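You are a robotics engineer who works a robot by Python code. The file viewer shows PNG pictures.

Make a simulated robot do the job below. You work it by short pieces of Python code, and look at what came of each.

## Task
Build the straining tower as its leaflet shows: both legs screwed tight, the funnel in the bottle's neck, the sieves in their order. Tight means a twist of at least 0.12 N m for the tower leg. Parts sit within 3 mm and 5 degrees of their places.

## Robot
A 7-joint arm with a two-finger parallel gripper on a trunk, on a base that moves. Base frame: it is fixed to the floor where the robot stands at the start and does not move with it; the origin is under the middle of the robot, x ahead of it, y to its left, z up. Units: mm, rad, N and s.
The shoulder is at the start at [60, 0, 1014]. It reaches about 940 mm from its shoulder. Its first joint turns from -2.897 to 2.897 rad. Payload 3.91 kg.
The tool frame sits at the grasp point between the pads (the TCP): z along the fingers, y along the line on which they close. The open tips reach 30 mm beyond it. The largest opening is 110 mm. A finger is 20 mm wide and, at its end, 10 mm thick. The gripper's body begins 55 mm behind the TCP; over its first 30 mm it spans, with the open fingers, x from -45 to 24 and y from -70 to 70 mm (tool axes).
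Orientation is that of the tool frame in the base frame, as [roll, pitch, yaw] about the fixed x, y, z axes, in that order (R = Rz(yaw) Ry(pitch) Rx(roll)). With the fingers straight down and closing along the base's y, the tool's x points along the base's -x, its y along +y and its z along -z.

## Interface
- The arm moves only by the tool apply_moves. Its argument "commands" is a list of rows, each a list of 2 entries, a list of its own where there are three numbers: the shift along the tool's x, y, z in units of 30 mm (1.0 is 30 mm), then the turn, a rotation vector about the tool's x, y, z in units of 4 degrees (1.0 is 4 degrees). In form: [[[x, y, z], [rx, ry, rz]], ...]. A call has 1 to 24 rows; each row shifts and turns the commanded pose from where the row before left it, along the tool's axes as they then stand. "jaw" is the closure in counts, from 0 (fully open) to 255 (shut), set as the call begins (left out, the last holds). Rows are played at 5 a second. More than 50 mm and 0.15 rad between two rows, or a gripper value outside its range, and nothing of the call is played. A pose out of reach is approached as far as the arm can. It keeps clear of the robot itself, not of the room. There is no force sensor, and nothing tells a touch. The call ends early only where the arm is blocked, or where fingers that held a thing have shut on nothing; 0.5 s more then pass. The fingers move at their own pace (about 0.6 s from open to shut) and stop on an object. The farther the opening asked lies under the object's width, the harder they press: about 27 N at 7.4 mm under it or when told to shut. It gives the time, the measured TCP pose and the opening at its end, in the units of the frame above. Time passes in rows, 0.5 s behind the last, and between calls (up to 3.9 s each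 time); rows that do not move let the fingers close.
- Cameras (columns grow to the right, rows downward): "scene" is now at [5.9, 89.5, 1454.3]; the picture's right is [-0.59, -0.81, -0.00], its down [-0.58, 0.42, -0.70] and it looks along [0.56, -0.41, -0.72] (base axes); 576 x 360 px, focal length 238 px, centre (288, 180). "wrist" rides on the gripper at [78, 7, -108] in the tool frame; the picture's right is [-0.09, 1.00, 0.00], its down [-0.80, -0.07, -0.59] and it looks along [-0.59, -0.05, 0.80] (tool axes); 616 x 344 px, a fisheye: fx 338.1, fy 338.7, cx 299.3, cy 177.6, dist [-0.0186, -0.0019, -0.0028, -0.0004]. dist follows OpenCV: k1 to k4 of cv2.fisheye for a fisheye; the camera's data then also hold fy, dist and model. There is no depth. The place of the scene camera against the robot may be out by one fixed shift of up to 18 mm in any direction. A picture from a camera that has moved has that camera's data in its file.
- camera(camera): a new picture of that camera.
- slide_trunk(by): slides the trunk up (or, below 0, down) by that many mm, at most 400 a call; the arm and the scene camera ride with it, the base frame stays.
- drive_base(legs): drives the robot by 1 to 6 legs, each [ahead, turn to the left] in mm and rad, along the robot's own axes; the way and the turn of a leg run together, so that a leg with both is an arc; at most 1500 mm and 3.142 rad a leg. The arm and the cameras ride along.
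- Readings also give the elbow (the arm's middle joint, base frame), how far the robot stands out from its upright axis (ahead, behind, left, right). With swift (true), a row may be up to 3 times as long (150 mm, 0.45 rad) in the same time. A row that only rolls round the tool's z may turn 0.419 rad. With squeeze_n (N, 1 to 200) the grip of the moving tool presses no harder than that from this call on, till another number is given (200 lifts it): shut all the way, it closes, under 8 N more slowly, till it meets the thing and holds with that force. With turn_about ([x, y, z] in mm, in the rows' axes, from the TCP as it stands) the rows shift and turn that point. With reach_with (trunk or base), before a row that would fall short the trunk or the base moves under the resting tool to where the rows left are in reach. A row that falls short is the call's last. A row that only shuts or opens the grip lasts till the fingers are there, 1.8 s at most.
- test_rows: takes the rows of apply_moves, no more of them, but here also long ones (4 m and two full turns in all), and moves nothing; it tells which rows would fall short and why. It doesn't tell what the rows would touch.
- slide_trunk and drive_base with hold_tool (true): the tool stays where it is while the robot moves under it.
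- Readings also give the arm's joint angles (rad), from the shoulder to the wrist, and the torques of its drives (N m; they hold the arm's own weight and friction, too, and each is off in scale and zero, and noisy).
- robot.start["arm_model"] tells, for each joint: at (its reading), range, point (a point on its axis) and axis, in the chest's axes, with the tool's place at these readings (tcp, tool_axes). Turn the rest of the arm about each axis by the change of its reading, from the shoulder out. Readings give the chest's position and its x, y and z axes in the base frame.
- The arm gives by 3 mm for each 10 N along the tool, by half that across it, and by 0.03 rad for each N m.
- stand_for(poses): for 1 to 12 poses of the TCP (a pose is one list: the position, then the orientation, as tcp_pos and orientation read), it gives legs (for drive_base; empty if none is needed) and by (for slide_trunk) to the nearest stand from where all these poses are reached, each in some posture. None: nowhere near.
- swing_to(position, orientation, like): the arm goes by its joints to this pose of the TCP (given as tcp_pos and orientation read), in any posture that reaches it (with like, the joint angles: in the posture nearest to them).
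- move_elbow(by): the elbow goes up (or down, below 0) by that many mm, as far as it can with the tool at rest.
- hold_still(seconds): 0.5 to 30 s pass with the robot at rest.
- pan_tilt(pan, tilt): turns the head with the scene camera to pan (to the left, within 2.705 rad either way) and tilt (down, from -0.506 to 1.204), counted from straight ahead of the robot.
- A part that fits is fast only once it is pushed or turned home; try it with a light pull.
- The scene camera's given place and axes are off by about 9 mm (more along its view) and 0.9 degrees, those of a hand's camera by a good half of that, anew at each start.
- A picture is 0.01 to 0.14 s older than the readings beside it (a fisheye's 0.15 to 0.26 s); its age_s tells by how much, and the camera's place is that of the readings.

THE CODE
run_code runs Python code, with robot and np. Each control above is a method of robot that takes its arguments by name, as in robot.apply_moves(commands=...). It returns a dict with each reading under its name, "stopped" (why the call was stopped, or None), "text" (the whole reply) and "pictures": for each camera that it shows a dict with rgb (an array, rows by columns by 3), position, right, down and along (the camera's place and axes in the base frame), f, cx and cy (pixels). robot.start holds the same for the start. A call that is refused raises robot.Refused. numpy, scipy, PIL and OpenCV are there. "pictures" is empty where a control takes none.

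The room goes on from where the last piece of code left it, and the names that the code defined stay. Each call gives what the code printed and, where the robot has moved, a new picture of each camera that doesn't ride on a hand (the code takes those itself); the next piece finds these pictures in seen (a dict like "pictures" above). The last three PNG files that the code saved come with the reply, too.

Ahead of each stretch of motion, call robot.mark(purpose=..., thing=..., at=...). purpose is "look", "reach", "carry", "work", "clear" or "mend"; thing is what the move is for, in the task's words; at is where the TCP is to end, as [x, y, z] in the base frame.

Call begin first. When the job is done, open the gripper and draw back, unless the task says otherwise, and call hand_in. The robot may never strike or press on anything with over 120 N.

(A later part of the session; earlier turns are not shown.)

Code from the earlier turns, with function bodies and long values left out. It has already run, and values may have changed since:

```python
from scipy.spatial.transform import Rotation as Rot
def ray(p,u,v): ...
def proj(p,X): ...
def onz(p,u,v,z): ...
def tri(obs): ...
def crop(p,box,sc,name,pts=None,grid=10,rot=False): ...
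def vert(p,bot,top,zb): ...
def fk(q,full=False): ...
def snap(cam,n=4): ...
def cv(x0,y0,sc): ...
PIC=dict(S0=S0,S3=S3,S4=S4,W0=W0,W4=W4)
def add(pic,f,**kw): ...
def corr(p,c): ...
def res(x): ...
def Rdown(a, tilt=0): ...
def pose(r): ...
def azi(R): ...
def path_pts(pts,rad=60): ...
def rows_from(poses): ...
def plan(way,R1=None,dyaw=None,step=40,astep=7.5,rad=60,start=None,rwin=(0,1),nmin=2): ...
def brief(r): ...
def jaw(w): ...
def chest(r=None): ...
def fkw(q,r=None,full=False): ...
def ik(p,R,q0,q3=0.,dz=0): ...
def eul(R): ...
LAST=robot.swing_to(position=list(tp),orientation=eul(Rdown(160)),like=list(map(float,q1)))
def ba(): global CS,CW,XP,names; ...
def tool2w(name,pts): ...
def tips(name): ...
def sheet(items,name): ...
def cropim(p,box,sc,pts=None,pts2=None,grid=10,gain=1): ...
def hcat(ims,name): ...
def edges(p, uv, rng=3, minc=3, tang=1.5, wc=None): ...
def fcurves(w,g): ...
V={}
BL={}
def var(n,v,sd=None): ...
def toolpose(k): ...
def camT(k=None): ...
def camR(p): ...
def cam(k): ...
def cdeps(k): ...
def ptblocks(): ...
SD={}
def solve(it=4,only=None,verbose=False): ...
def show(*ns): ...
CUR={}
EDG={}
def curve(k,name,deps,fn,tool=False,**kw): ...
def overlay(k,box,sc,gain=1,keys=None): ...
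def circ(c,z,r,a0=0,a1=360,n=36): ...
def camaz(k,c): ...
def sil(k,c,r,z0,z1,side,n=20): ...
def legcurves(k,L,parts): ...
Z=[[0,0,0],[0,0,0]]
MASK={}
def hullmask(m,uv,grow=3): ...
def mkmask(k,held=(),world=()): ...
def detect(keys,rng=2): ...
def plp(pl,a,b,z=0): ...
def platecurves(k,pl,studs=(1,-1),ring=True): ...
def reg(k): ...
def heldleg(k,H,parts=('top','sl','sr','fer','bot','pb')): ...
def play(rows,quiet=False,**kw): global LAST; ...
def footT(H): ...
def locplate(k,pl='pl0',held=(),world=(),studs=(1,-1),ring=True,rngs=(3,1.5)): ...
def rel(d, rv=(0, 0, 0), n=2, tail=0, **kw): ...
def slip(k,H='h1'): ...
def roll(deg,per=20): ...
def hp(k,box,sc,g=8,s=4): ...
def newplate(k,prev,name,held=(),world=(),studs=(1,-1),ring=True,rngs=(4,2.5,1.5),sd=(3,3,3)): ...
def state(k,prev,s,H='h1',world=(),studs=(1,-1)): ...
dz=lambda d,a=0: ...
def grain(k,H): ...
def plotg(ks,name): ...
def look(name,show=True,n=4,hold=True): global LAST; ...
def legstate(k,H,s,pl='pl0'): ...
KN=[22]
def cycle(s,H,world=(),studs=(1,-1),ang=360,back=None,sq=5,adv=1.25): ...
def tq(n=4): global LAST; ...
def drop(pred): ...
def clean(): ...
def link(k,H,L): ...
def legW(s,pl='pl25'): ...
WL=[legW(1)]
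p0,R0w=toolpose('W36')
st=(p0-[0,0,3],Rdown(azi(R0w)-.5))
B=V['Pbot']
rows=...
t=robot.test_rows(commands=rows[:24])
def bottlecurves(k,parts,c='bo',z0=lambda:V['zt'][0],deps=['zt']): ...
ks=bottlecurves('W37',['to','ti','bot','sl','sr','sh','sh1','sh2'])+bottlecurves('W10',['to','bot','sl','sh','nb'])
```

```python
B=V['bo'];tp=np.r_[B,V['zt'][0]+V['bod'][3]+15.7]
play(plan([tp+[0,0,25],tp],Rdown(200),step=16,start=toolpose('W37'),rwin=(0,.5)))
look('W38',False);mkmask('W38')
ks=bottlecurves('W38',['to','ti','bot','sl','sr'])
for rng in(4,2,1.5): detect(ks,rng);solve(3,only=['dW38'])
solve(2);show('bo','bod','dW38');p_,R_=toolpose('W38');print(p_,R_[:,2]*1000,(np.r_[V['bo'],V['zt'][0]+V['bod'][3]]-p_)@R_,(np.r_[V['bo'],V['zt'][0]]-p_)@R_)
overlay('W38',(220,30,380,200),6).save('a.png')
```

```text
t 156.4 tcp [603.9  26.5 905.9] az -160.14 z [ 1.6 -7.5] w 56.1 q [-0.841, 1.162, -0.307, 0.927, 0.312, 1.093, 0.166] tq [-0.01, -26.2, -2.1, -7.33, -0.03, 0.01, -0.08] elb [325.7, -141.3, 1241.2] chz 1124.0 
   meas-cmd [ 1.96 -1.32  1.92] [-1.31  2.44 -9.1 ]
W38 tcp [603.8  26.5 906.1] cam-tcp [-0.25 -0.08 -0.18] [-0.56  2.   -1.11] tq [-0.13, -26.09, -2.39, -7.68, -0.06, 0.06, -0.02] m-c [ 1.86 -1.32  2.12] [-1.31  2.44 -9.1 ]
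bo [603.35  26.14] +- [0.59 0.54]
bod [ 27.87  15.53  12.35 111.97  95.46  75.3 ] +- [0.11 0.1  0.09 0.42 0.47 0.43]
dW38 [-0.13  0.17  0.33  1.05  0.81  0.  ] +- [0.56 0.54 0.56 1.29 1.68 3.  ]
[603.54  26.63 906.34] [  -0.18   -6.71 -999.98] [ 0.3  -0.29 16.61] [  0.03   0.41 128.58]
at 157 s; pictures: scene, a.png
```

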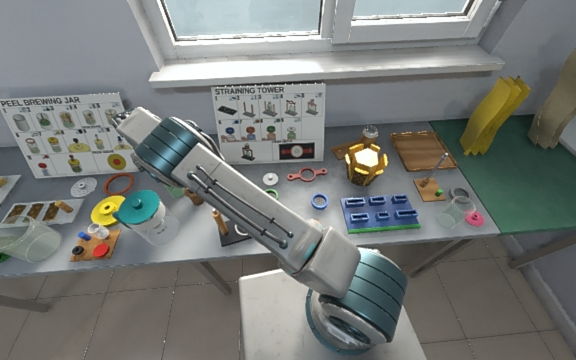

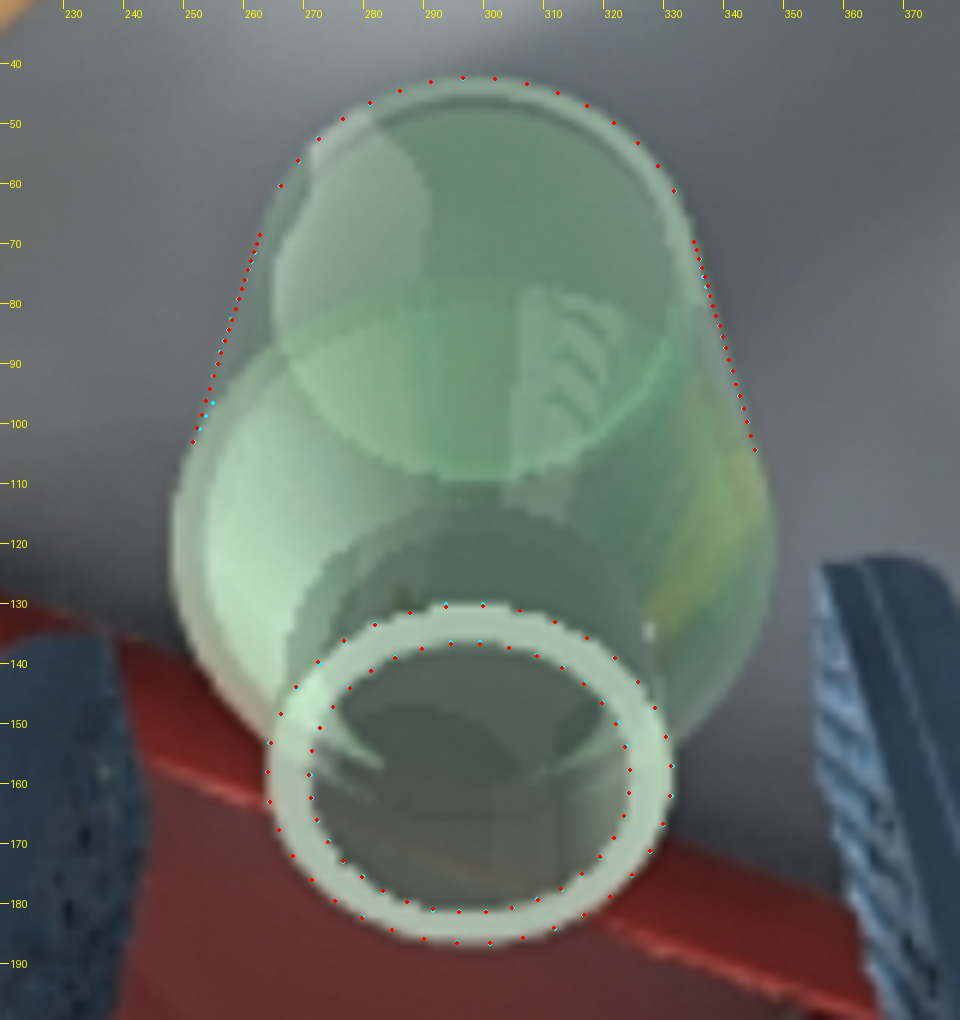

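```python
play([Z],jaw=255,squeeze_n=22)
look('W39',False)
if 27<LAST['width']<33:
    C=np.mean([V[n][:2] for n in('pl33','pl34','pl35','pl36')],0);print(C)
    robot.mark(purpose="carry",thing="bottle",at=[float(C[0]),float(C[1]),918])
    st=toolpose('W39')
    rows=plan([st[0]+[0,0,135],[545,-190,1030],[C[0],C[1],985],[C[0],C[1],931]],Rdown(190),step=32,rad=45,start=st,rwin=(.1,.8));print(len(rows))
    play(rows);look('W40',False)
    botT=np.r_[circ([0,0],128.6,28),circ([0,0],53,28),circ([0,0],16,15.5)]
    WL=[legW(1,'pl36'),legW(-1,'pl36')]
    newplate('W40','pl36','pl40',[botT],WL,studs=())
    overlay('W40',(100,0,500,260),4).save('a.png')
```

```text
t 158.2 tcp [604.6  27.1 906.9] az -160.20 z [ 0.6 -4.7] w 30.8 q [-0.84, 1.162, -0.307, 0.927, 0.312, 1.094, 0.166] tq [-0.17, -25.37, -1.98, -7.92, -0.02, 0.06, 0.02] elb [323.2, -143.9, 1243.1] chz 1124.0 
   meas-cmd [ 2.66 -0.72  2.92] [  1.5    3.47 -10.1 ]
W39 tcp [604.6  27.2 907. ] cam-tcp [-0.92 -0.75 -0.63] [-3.11  1.64 -0.2 ] tq [-0.38, -25.48, -1.98, -7.71, -0.02, -0.03, -0.05] m-c [ 2.66 -0.62  3.02] [  1.5    3.47 -10.1 ]
[ 388.23 -201.22]
19
t 162.9 tcp [ 388.5 -203.8  928.7] az -169.65 z [5.8 1.7] w 30.8 q [-0.869, 0.504, -0.342, 2.272, 0.41, 0.415, -0.045] tq [0.01, -15.65, -1.87, -4.86, -0.1, 0.14, 0.01] elb [214.0, -242.6, 1440.5] chz 1124.3 
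   meas-cmd [ 0.24 -1.38  1.34] [ 1.61 -1.51 -4.14]
W40 tcp [ 388.6 -203.9  929.1] cam-tcp [-0.37  0.8   0.48] [ 1.19 -0.05 -0.72] tq [-0.12, -15.32, -1.56, -4.75, -0.08, 0.04, -0.01] m-c [ 0.34 -1.48  1.74] [ 1.61 -1.51 -4.14]
W40 pl40 [ 389.99 -200.69   93.88] d [-0.17 -0.07 -0.15 -0.36 -0.69 -0.01] n 71 rms 0.39
at 163 s; pictures: scene, a.png
```

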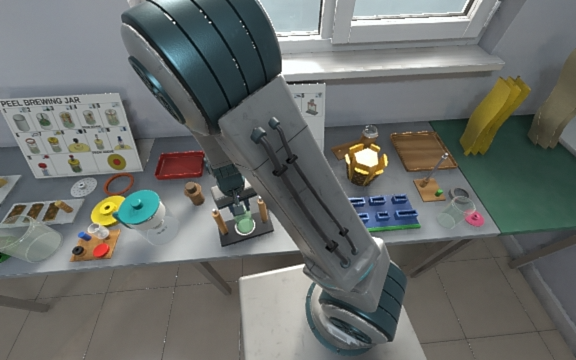

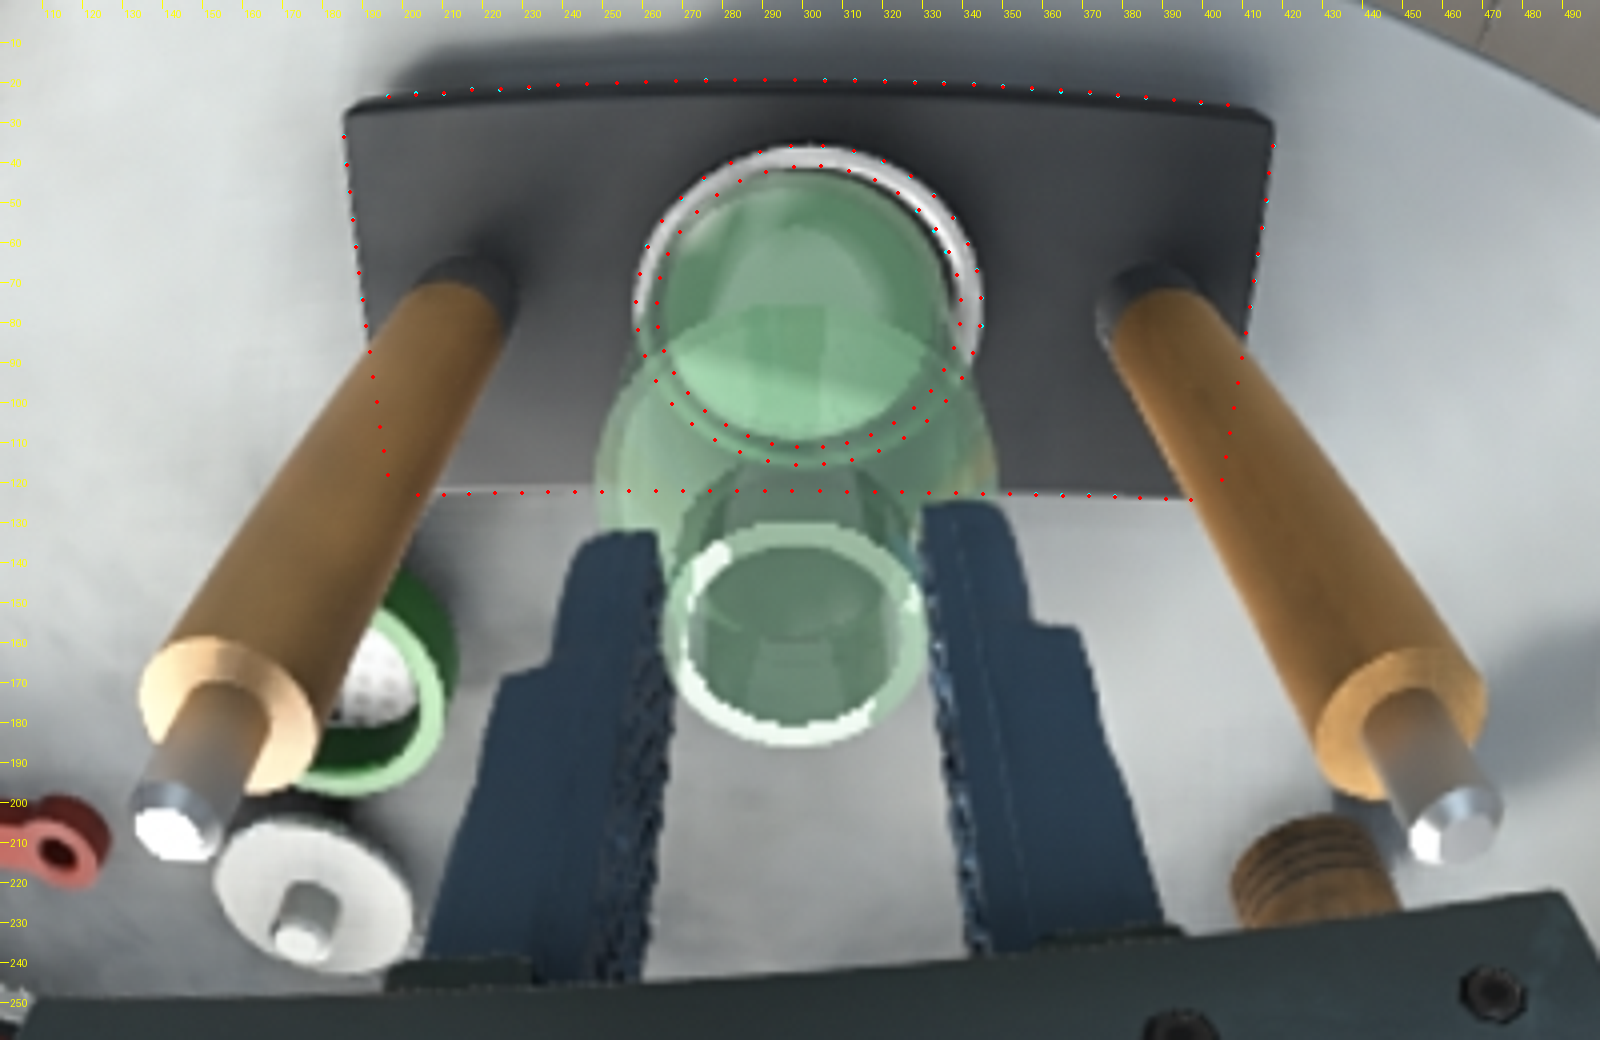

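```python
var('pin',[17,3.8,19.5],[3,1,3]) # straight length, top radius, full length
def towerlegs(k,pl,parts=('top','sl','sr','fer','pb','pt'),sides=(1,-1)):
    keys=[];D=lambda i:V['legdim'][i]
    for s in sides:
        S=lambda s=s:plp(pl,s*V['std'][0],0,D(2));a,_=camaz(k,S())
        F=dict(top=lambda S=S,a=a:circ(S(),S()[2],D(0),a-125,a+125,24),
           sl=lambda S=S:sil(k,S(),D(0),S()[2]-12,S()[2]-112,1),sr=lambda S=S:sil(k,S(),D(0),S()[2]-12,S()[2]-112,-1),
           fer=lambda S=S,a=a:circ(S(),S()[2]-D(2)+D(1),D(0),a-55,a+55,10),
           pb=lambda S=S,a=a:circ(S(),S()[2],D(4),a-70,a+70,10),
           pt=lambda S=S,a=a:circ(S(),S()[2]+V['pin'][0],D(4),a-110,a+110,14),
           pe=lambda S=S,a=a:circ(S(),S()[2]+V['pin'][2],V['pin'][1],n=14))
        for n in parts: curve(k,('TL',s,n),[pl,'zt','pld','std','legdim','pin'],F[n],minc=2.5,tang=1);keys.append((k,('TL',s,n)))
    return keys
def heldbottle(k,H):
    def C(s):
        h=V[H];L=V['bod'][3];return np.array([h[0]+(h[3]-h[0])*s/L,h[1]+(h[4]-h[1])*s/L,h[2]+s])
    D=lambda i:V['bod'][i];cc=lambda s,r,a0,a1,n:circ(C(s),C(s)[2],r,6+a0,6+a1,n)
    F=dict(to1=lambda:cc(0,D(1),-60,60,12),to2=lambda:cc(0,D(1),120,240,12),ti=lambda:cc(0,D(2),0,360,30),bot=lambda:cc(D(3),D(0),-60,60,16),sh=lambda:cc(D(3)-D(5),D(0),-85,85,24))
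    for n in F: curve(k,(H,n),[H,'bod'],F[n],tool=True,minc=2)
    return [(k,(H,n)) for n in F]
var('hb',[.3,-.3,16.8,0,.4],[1,1,.7,2,2]);var('hb39',V['hb'],[1,1,.7,2,2])
ks=towerlegs('W40','pl40',('top','sl','sr','fer','pb','pt','pe'))+heldbottle('W40','hb')+heldbottle('W39','hb39')
for rng in(3,2,1.5): detect(ks,rng);solve(2,verbose=rng<2)
show('cw','hb','hb39','pl40','std','rng','legdim','pin','zt','pld','dW40')
p_,R_=toolpose('W40');h=V['hb'];C=plp('pl40',0,0)
print('tool',p_,R_[:2,2]*1000,'foot',p_+R_@[h[3],h[4],h[2]+V['bod'][3]]-C,'top',p_+R_@h[:3]-C)
overlay('W40',(120,10,490,230),4).save('a.png')
```

```text
[(('pt', 'W9', 'c4'), 3.6), (('pt', 'W10', 'c4'), 1.8), (('pt', 'W10', 'orange'), 4.1), (('W4', ('stt', -1)), 2.5), (('W27', ('leg2', 'fer')), 2.2)]
cw [ 1.27 -3.67 -9.28  0.04 -6.7  14.56] +- [0.13 0.18 0.49 1.02 0.79 0.6 ]
hb [ 0.4  -0.09 17.1   1.21  0.88] +- [0.3  0.09 0.47 0.31 0.3 ]
hb39 [ 0.62 -0.05 16.74  0.22  0.41] +- [0.3  0.09 0.47 0.29 0.23]
pl40 [ 389.98 -200.69   93.88] +- [0.94 0.91 0.22]
std [68.3   3.37 12.9   3.5 ] +- [0.14 0.08 0.38 0.25]
rng [33.07 29.12  6.25] +- [0.07 0.06 0.14]
legdim [ 11.11  16.73 135.54  19.     5.59] +- [0.06 0.63 0.47 3.   0.05]
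pin [17.   3.8 19.5] +- [3. 1. 3.]
zt [777.83] +- [0.55]
pld [89.59 42.33 11.9 ] +- [0.17 0.1  0.38]
dW40 [-0.17 -0.07 -0.14 -0.36 -0.67 -0.01] +- [0.86 0.86 0.33 1.88 1.91 3.  ]
tool [ 388.24 -203.57  929.2 ] [6.49 1.9 ] foot [-2.25 -1.98 10.43] top [ -2.    -3.   122.37]
at 163 s; pictures: a.png
```

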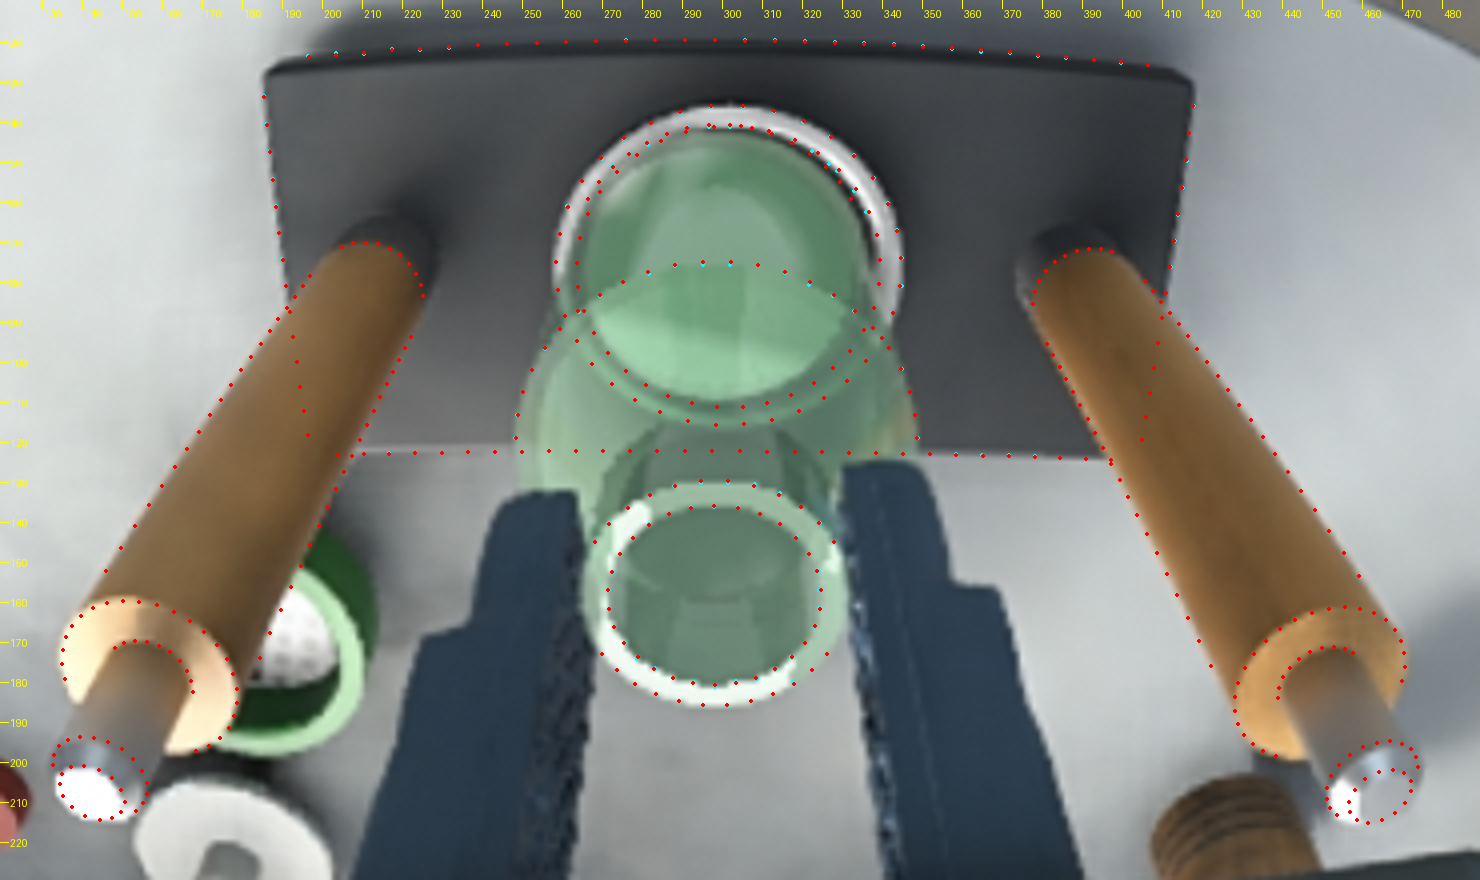

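```python
def loctower(k,prev,name,held=(),world=(),parts=('top','sl','sr','fer','pb'),ring=True,rngs=(4,2.5,1.5),extra=None,free=()):
    var(name,V[prev],(3,3,3));mkmask(k,held,world);m0=MASK[k];mkmask(k,held,list(world)+[legW(1,prev),legW(-1,prev)])
    k2=towerlegs(k,name,parts)
    for q in k2: CUR[q][3]['mask']=m0
    ks=platecurves(k,name,(),ring)+k2+(extra(k,name) if extra else []);V['d'+k][:]=0
    for rng in rngs: detect(ks,rng);solve(3,only=['d'+k,name]+list(free))
    r=np.concatenate([BL[q][1]() for q in ks if q in BL]);print(k,name,V[name],'d',V['d'+k],'n',len(r),'rms %.2f'%np.sqrt(np.mean(r**2)))
drop(lambda k,d:'hb' in d)
rel([1.6,2.3,-3])
look('W41',False);loctower('W41','pl40','pl41',[botT])
def botstate(k,pl):
    p_,R_=toolpose(k);h=V['hb39'];C=plp(pl,0,0)
    print('tool',p_,R_[:2,2]*1000,'foot',p_+R_@[h[3],h[4],h[2]+V['bod'][3]]-C,'top',p_+R_@h[:3]-C)
botstate('W41','pl41')
P=cam('W41');cropim(P,(235,20,365,140),9,proj(camT(),circ(V['hb39'][3:],128.7,27.9,-90,100,20))).save('a.png')
```

```text
t 164.1 tcp [ 389.7 -201.4  925.6] az -169.65 z [5.8 1.7] w 30.8 q [-0.867, 0.517, -0.335, 2.264, 0.415, 0.412, -0.044] tq [0.06, -15.4, -1.48, -4.56, 0.03, -0.03, -0.04] elb [217.3, -241.3, 1437.9] chz 1124.3 
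   meas-cmd [-0.15 -1.28  1.25] [ 1.61 -1.51 -4.14]
W41 tcp [ 389.7 -201.5  925.5] cam-tcp [-0.41  1.17  0.57] [ 1.18  1.29 -1.17] tq [0.01, -15.41, -1.6, -4.62, -0.07, 0.09, -0.01] m-c [-0.15 -1.38  1.15] [ 1.61 -1.51 -4.14]
W41 pl41 [ 389.46 -200.84   93.77] d [ 0.05  0.01 -0.29  0.41 -1.06  0.01] n 233 rms 0.53
tool [ 389.54 -200.9   925.5 ] [6.21 2.66] foot [0.59 0.65 7.09] top [ -0.42  -0.18 119.03]
at 165 s; pictures: scene, a.png
```

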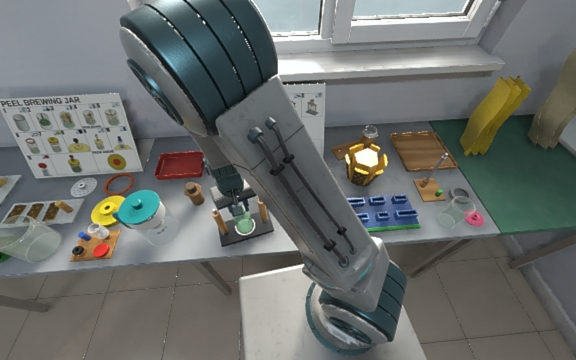

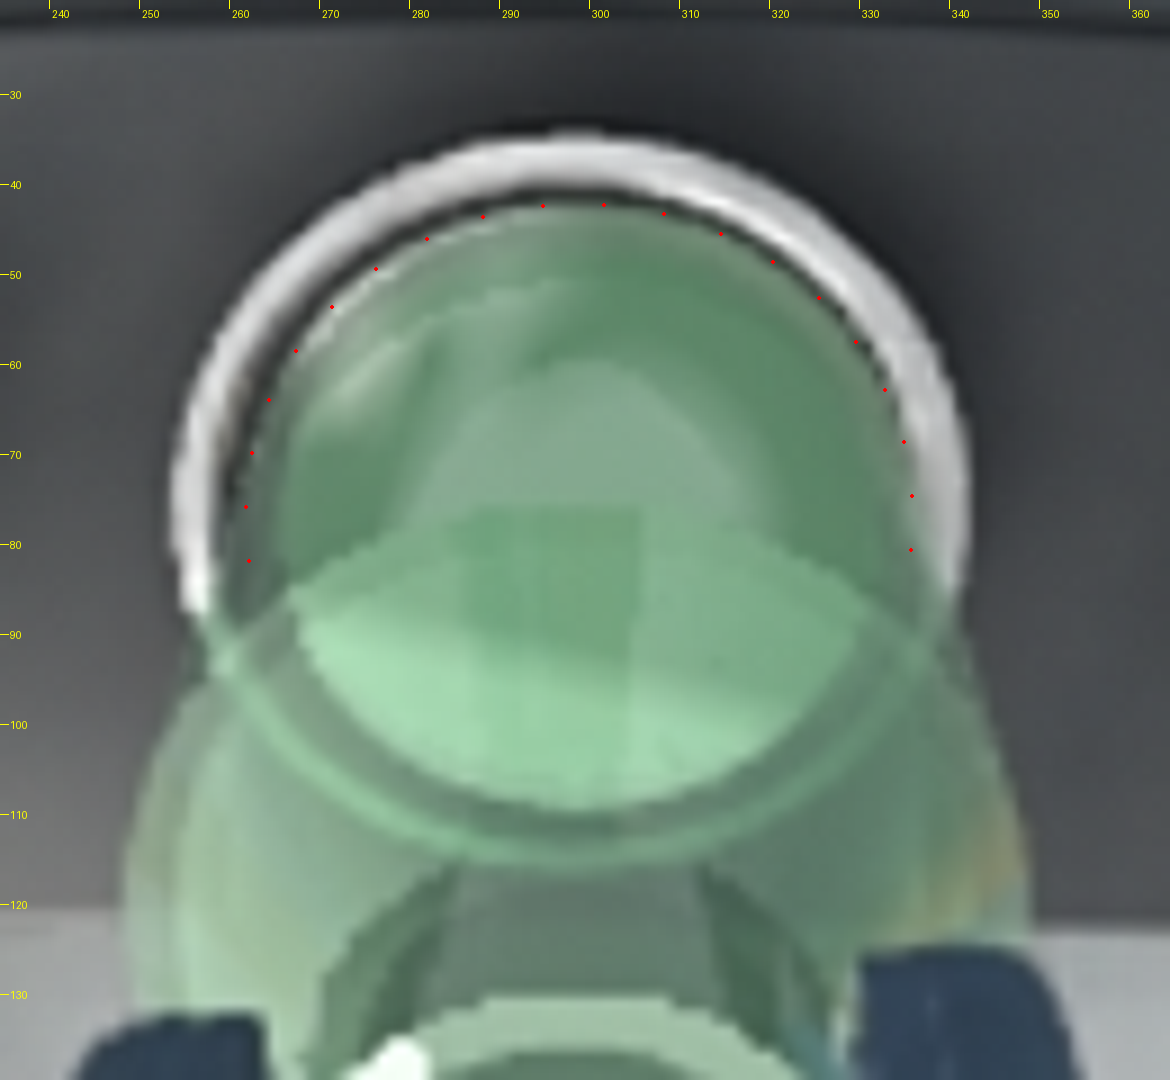

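```python
def relpath(ds,rv=(0,0,0),**kw):
    R=pose(LAST)[1];R1=Rot.from_rotvec(np.array(rv,float)/1000).as_matrix()@R
    return play(rows_from([(np.zeros(3),R)]+[(np.array(d,float),R1) for d in ds]),**kw)
relpath([[-.3,-.4,-.7],[-.3,-.4,-3.5],[-.3,-.4,-6.5],[-.3,-.4,-8.6]],rv=(-1,2,0))
look('W42',False);loctower('W42','pl41','pl42',[botT]);botstate('W42','pl42')
P=cam('W42');cropim(P,(235,20,365,200),6,proj(camT(),np.r_[circ(V['hb39'][3:],128.7,27.9,-90,100,20),circ(V['hb39'],16.74,15.5)])).save('a.png')
```

```text
t 165.7 tcp [ 391.  -200.6  922.6] az -169.65 z [6.8 1.8] w 30.8 q [-0.86, 0.525, -0.326, 2.26, 0.421, 0.403, -0.049] tq [0.9, -9.17, -1.02, -1.79, -0.09, -0.17, -0.09] elb [219.9, -241.1, 1433.3] chz 1124.6 
   meas-cmd [ 1.46 -0.06  6.85] [ 2.79 -4.49 -4.14]
W42 tcp [ 391.  -200.6  922.6] cam-tcp [-1.35  0.14 -0.34] [ 1.68 -0.13 -1.18] tq [0.45, -10.35, -1.21, -1.8, -0.14, -0.06, -0.03] m-c [ 1.46 -0.06  6.85] [ 2.79 -4.49 -4.14]
W42 pl42 [ 389.81 -200.98   93.78] d [-0.03  0.01  0.37  1.48 -1.25 -0.  ] n 233 rms 0.63
tool [ 390.29 -200.52  922.8 ] [8.1  4.16] foot [1.24 1.37 4.4 ] top [  0.02   0.37 116.33]
at 166 s; pictures: scene, a.png
```

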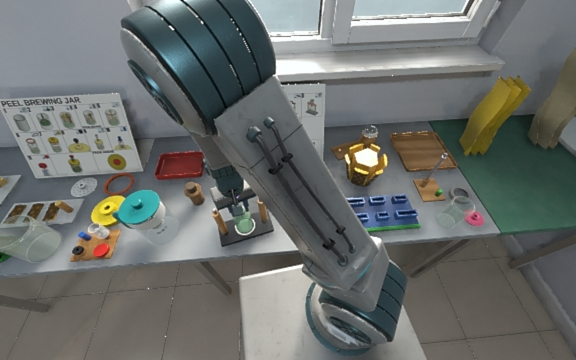

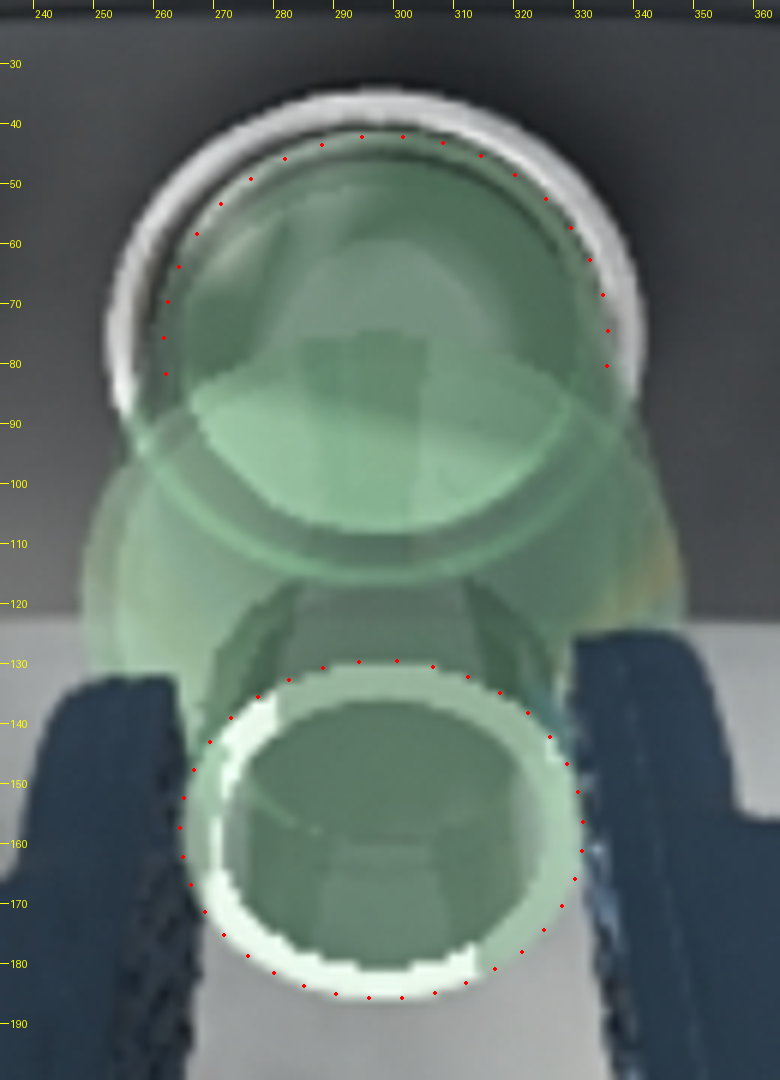

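```python
for k in('W41','W42'):
    n='hW'+k;var(n,V['hb39'],[1,1,1,2,2]);ks=heldbottle(k,n)
    CUR[(k,(n,'bot'))][3].update(wc=np.array([0,1.,0])*1,maxr=1.2)
    for rng in(2,1.5): detect(ks,rng);solve(3,only=[n])
    p_,R_=toolpose(k);h=V[n];C=plp('pl'+k[1:],0,0);print(k,h,SD[n],len(EDG[(k,(n,'bot'))]))
    print('tool',p_,R_[:2,2]*1000,'foot',p_+R_@[h[3],h[4],h[2]+V['bod'][3]]-C,'top',p_+R_@h[:3]-C)
hcat([overlay(k,(245,25,355,125),7) for k in('W41','W42')],'a.png')
hcat([cropim(PIC[k],(245,25,355,125),7) for k in('W41','W42')],'b.png')
hcat([cropim(PIC['W16'],(200,0,315,55),7),cropim(PIC['W22'],(325,85,415,175),8)],'c.png')
```

```text
W41 [ 0.61 -0.04 16.82  0.11 -0.03] [0.25 0.09 0.39 0.17 0.24] 16
tool [ 389.54 -200.9   925.5 ] [6.21 2.66] foot [0.77 0.24 7.01] top [ -0.41  -0.16 118.94]
W42 [ 0.41 -0.01 16.97  0.68 -0.67] [0.25 0.09 0.39 0.18 0.25] 15
tool [ 390.29 -200.52  922.8 ] [8.1  4.16] foot [0.97 0.22 4.16] top [  0.22   0.45 116.1 ]
at 166 s; pictures: a.png, b.png, c.png
```

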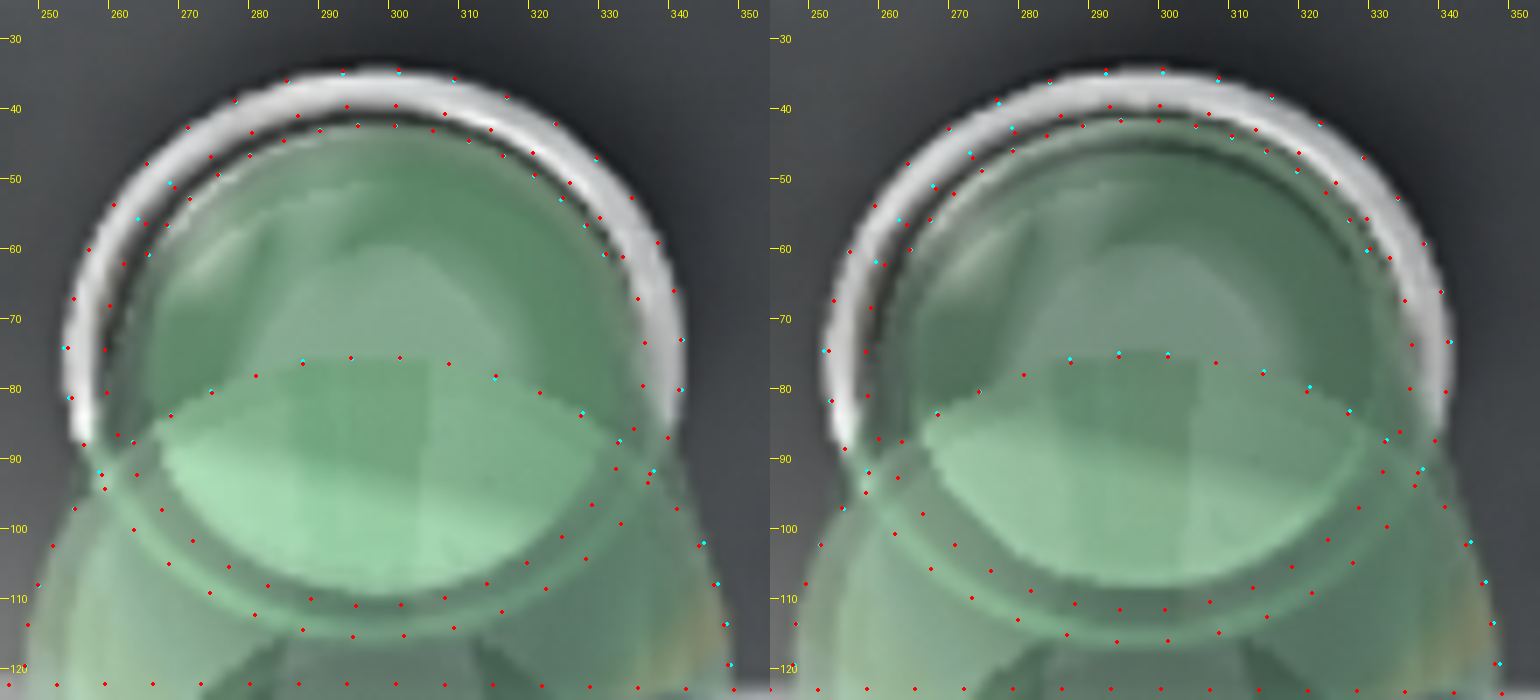

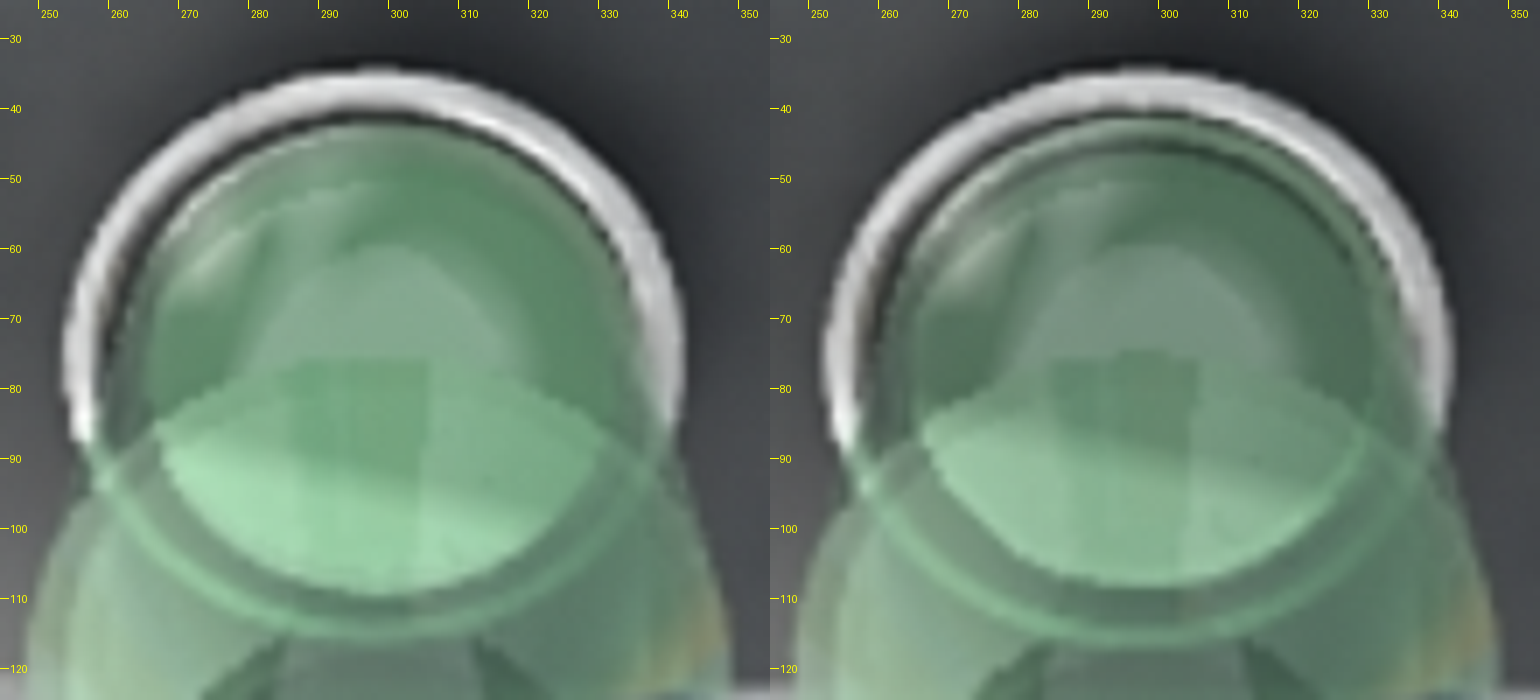

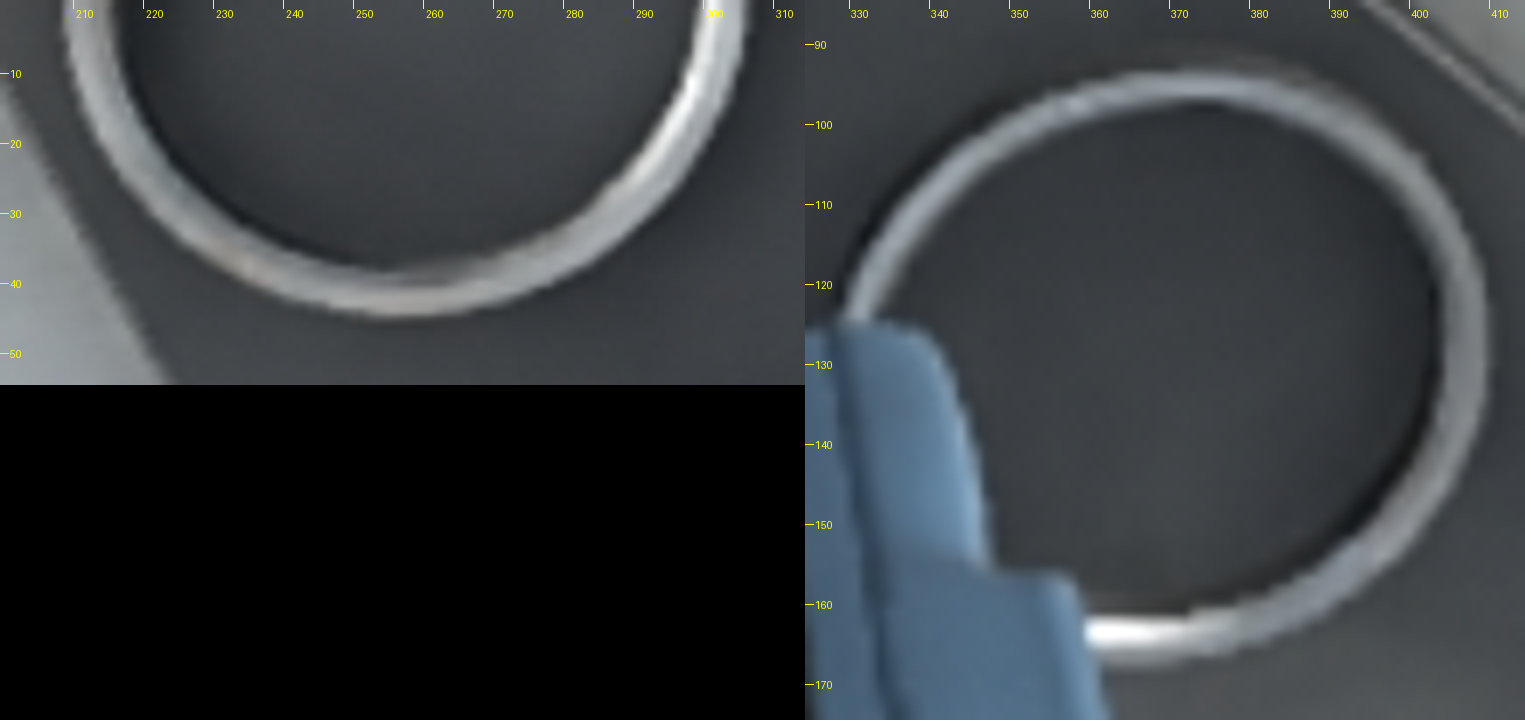

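```python
clean()
robot.mark(purpose="mend",thing="bottle",at=[389,-201,918.5])
relpath([[-.6,-.3,4.5],[-1.5,-.6,5],[-1.6,-.6,2.5],[-1.6,-.6,.3]])
def botfit(k):
    n='hW'+k;var(n,V['hb39'],[1,1,1,2,2]);ks=heldbottle(k,n)
    CUR[(k,(n,'bot'))][3].update(wc=np.array([0,1.,0])*1,maxr=1.5)
    for rng in(2,1.5): detect(ks,rng);solve(3,only=[n])
    p_,R_=toolpose(k);h=V[n];C=plp('pl'+k[1:],0,0);print(k,h)
    print('tool',p_,R_[:2,2]*1000,'foot',p_+R_@[h[3],h[4],h[2]+V['bod'][3]]-C,'top',p_+R_@h[:3]-C)
look('W43',False);loctower('W43','pl42','pl43',[botT]);botfit('W43')
hcat([cropim(PIC[k],(245,25,355,125),7) for k in('W42','W43')],'b.png')
```

```text
t 167.3 tcp [ 389.8 -201.1  921.2] az -169.71 z [8.6 3.2] w 30.8 q [-0.862, 0.524, -0.328, 2.265, 0.417, 0.4, -0.045] tq [-0.67, -10.79, -0.46, -2.04, 0.02, 0.28, -0.01] elb [220.8, -235.9, 1434.9] chz 1124.5 
   meas-cmd [1.86 0.04 5.14] [ 4.14 -6.28 -5.13]
W43 tcp [ 389.7 -201.1  921.2] cam-tcp [-1.15 -0.96  1.46] [-0.24  1.63 -0.65] tq [-0.48, -11.11, -0.4, -2.07, 0.1, 0.3, -0.03] m-c [1.76 0.04 5.14] [ 4.14 -6.28 -5.13]
W43 pl43 [ 389.5  -201.24   93.73] d [ 0.03  0.02  0.86 -0.21 -1.2   0.  ] n 225 rms 0.48
W43 [ 0.46 -0.03 16.91  0.61 -0.5 ]
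tool [ 389.16 -201.56  922.79] [8.96 2.85] foot [ 0.3  -0.55  4.21] top [ -0.64  -0.38 116.15]
at 168 s; pictures: scene, b.png
```

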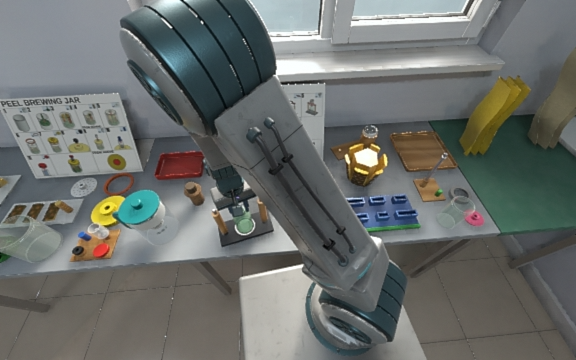

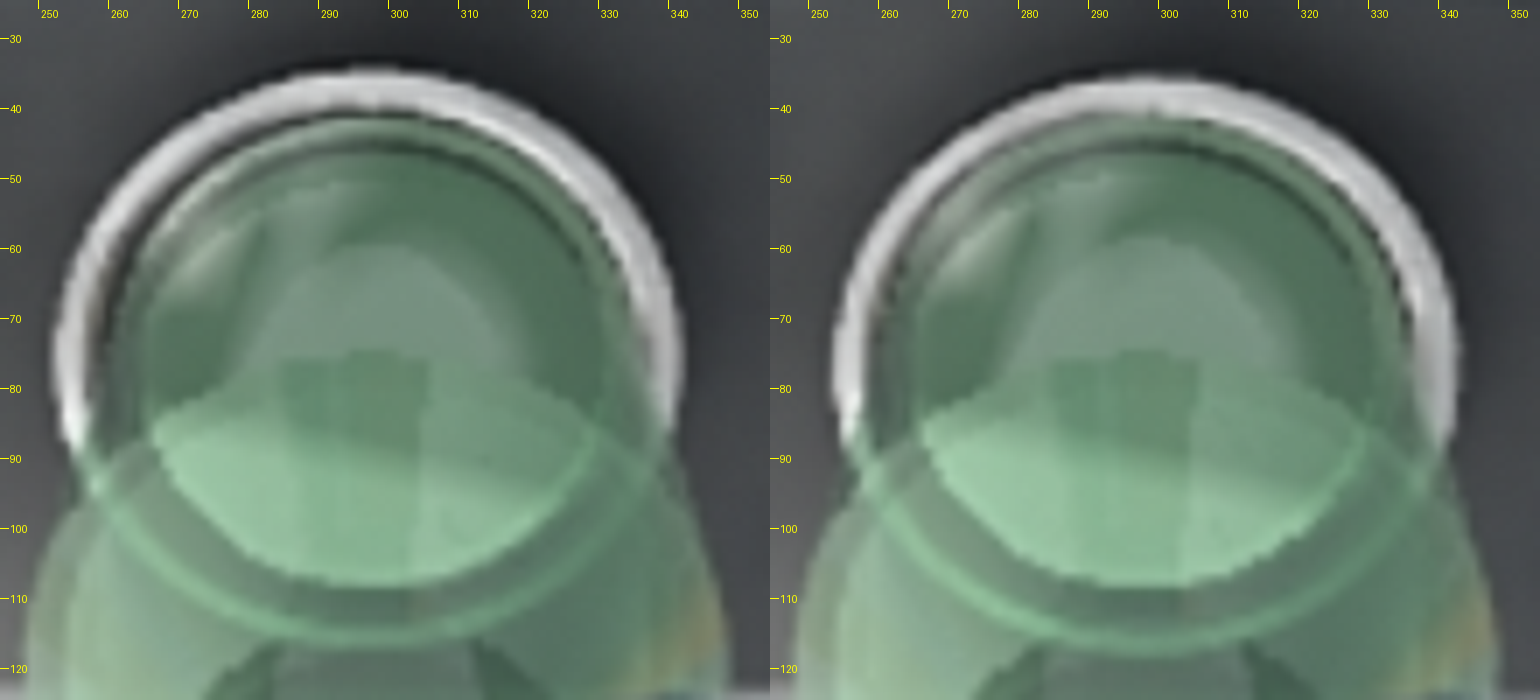

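```python
clean()
show('PleafBL','PleafBR','Prack1','Prack2','Prack3','Pbrd1','Pbrd2','PbrL','PbrR','Plid','Pgreen','Porange','Pblue','zt')
hcat([cropim(PIC['W10'],(50,105,100,160),10),cropim(PIC['W39'],(255,35,340,90),10)],'a.png')
for k in('W0','W4','W9','W10','W11','W17','W28','W29','W16'): 
    if k not in MASK: mkmask(k)
var('edge',[296,0.163,775],[20,.1,20])
ks=[]
for k,(y0,y1) in dict(W0=(-600,-200),W4=(-900,-450),W9=(-380,-50),W10=(-420,-170),W28=(-420,-150),W29=(-420,-150)).items():
    yy=np.linspace(y0,y1,25);curve(k,'edge',['edge'],lambda yy=yy:np.c_[V['edge'][0]+V['edge'][1]*(yy+200),yy,yy*0+V['edge'][2]]);ks.append((k,'edge'))
print([onz(cam('W10'),*uv,775) for uv in((440,97),(520,45))],[onz(cam('W0'),*uv,775) for uv in((300,140),(500,157))])
a,b=[onz(cam('W10'),*uv,775) for uv in((440,97),(520,45))];V['edge'][0]=a[0]-.163*(a[1]+200)
for rng in(3,2,1.5): detect(ks,rng);solve(3,only=['edge'],verbose=True)
show('edge');print([len(EDG[q]) for q in ks])
hcat([overlay('W0',(220,110,420,200),5),overlay('W10',(340,0,560,170),3)],'b.png')
```

```text
PleafBL [ 694.6  -148.55  780.08] +- [1.6  1.01 2.11]
PleafBR [ 610.46 -560.75  778.89] +- [1.11 0.62 2.23]
Prack1 [ 671.48 -616.53  781.41] +- [0.87 0.49 1.71]
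Prack2 [ 598.5  -624.66  779.33] +- [0.63 0.55 1.83]
Prack3 [ 618.82 -821.9   782.74] +- [0.78 1.68 2.15]
Pbrd1 [ 425.71 -868.47  779.23] +- [0.93 1.05 1.45]
Pbrd2 [ 411.65 -953.76  779.21] +- [1.07 1.3  1.51]
PbrL [ 560.13 -405.86  785.84] +- [3.2  1.72 4.74]
PbrR [ 553.9  -542.22  785.24] +- [1.03 0.71 2.14]
Plid [ 569.91 -325.08  783.4 ] +- [1.62 1.   1.98]
Pgreen [ 484.11 -306.46  798.09] +- [0.69 0.81 1.3 ]
Porange [ 320.93 -419.53  799.12] +- [0.72 0.7  0.98]
Pblue [ 419.56 -477.64  796.93] +- [1.69 1.01 2.26]
zt [777.83] +- [0.55]
[array([ 279.6 , -304.81,  775.  ]), array([ 257.88, -426.12,  775.  ])] [array([ 255.36, -432.79,  775.  ]), array([ 314.36, -100.24,  775.  ])]
[]
[]
[]
edge [296.9    0.17 773.89] +- [0.26 0.   0.37]
[20, 25, 20, 23, 11, 9]
at 168 s; pictures: a.png, b.png
```

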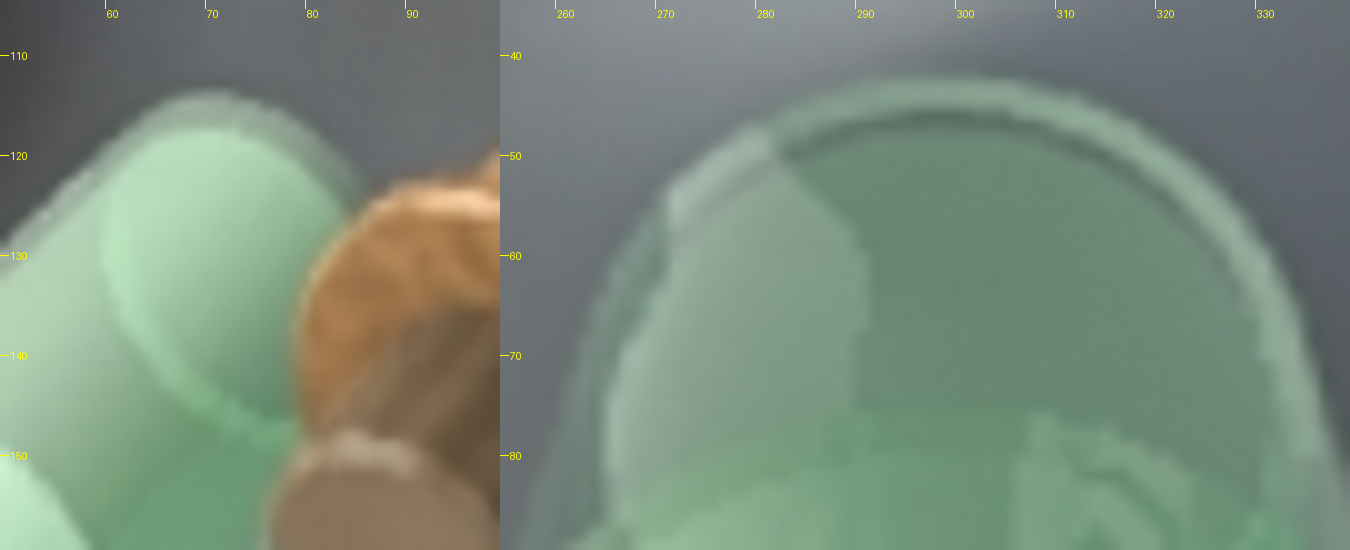

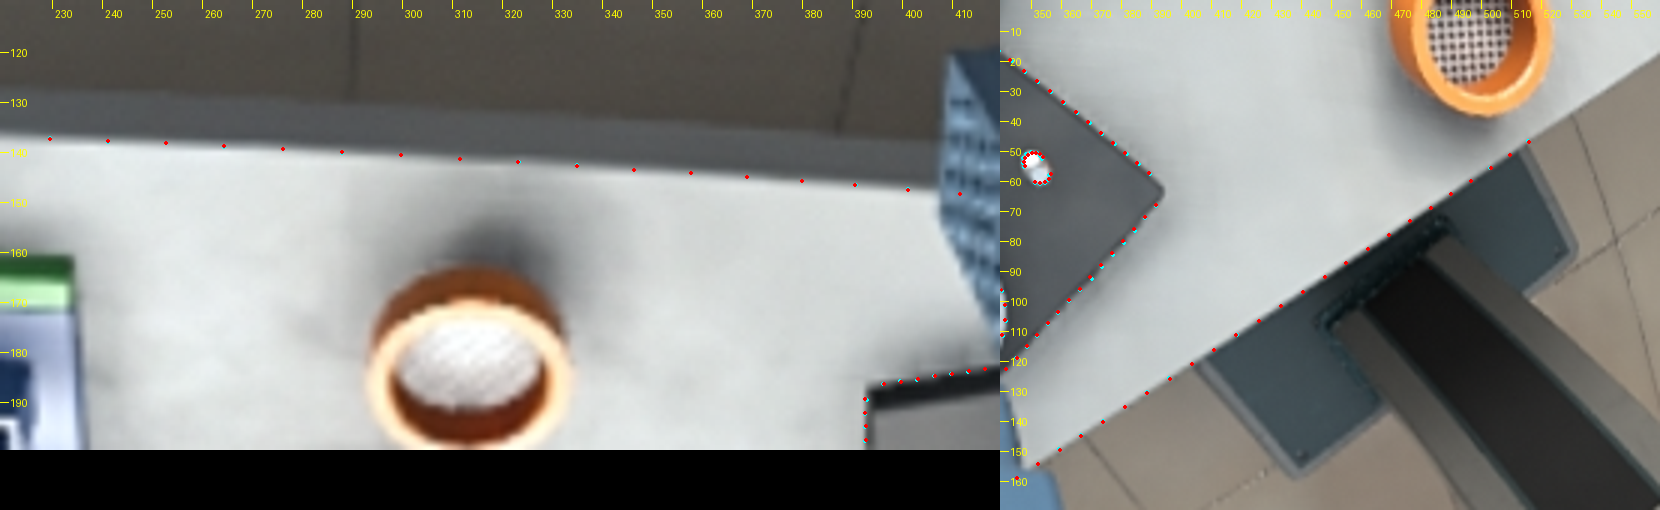

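```python
ZT=773.9
robot.mark(purpose="clear",thing="bottle",at=[389,-201,990])
play(dz(-3.5))
play([Z]+plan([[389.3,-201.3,990]],Rdown(175),step=22,start=(np.array([389.2,-201.5,922.]),toolpose('W43')[1]),rwin=(.3,1)),jaw=jaw(56))
look('W44',False)
add('W40',cv(100,0,4),brL=(56,852));ptblocks();solve(2,only=['PbrL','PbrR']);BC=(V['PbrL']+V['PbrR'])/2;print(V['PbrL'],V['PbrR'])
robot.mark(purpose="reach",thing="red bridge of the tower",at=[float(BC[0]),float(BC[1]),806])
play(plan([[470,-260,1000],[BC[0],BC[1],940],[BC[0],BC[1],865]],Rdown(122.4),step=38,rad=60,rwin=(0,.8)),jaw=jaw(84))
look('W45')
cropim(PIC['W44'],(150,0,450,200),5).save('a.png')
```

```text
t 168.2 tcp [ 389.1 -201.   922.3] az -169.71 z [5.8 1.7] w 30.8 q [-0.86, 0.52, -0.326, 2.269, 0.419, 0.4, -0.047] tq [0.33, -13.14, -1.27, -3.19, -0.01, 0.15, -0.04] elb [221.1, -236.8, 1436.4] chz 1124.1 
   meas-cmd [1.17 0.14 2.74] [ 2.61 -3.51 -5.14]
t 170.1 tcp [ 388.4 -200.5  989.4] az 174.87 z [-5.1 -1.1] w 56.5 q [-1.028, 0.377, -0.517, 2.243, 0.333, 0.595, 0.297] tq [0.27, -12.77, -1.9, -5.3, 0.05, 0.07, -0.03] elb [171.2, -260.5, 1464.0] chz 1123.4 
   meas-cmd [-0.09  0.18  1.84] [ 2.64 -1.55 -7.78]
W44 tcp [ 388.3 -200.5  989.2] cam-tcp [-1.26 -0.51  0.64] [-0.67 -0.09  1.27] tq [-0.01, -12.58, -1.77, -5.58, -0.01, 0.03, -0.02] m-c [-0.19  0.18  1.64] [ 2.64 -1.55 -7.78]
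[ 558.99 -406.17  786.45] [ 553.9  -542.22  785.24]
t 173.3 tcp [ 558.1 -474.3  863.5] az 122.27 z [-2.1  2.2] w 84.6 q [-0.288, 0.902, -0.538, 1.819, 0.747, 0.637, 0.246] tq [-0.01, -20.67, -3.92, -4.51, 0.04, -0.02, -0.05] elb [374.3, -337.9, 1333.3] chz 1124.0 
   meas-cmd [-0.47 -0.91 -0.32] [  4.85   0.56 -10.06]
W45 tcp [ 557.8 -474.9  864.4] cam-tcp [0.08 0.08 0.64] [-0.96 -0.56 -0.93] tq [0.0, -20.5, -4.09, -4.61, -0.04, 0.08, 0.0] m-c [-0.77 -1.51  0.58] [  6.03  -1.28 -10.06]
at 174 s; pictures: scene, W45.png, a.png
```

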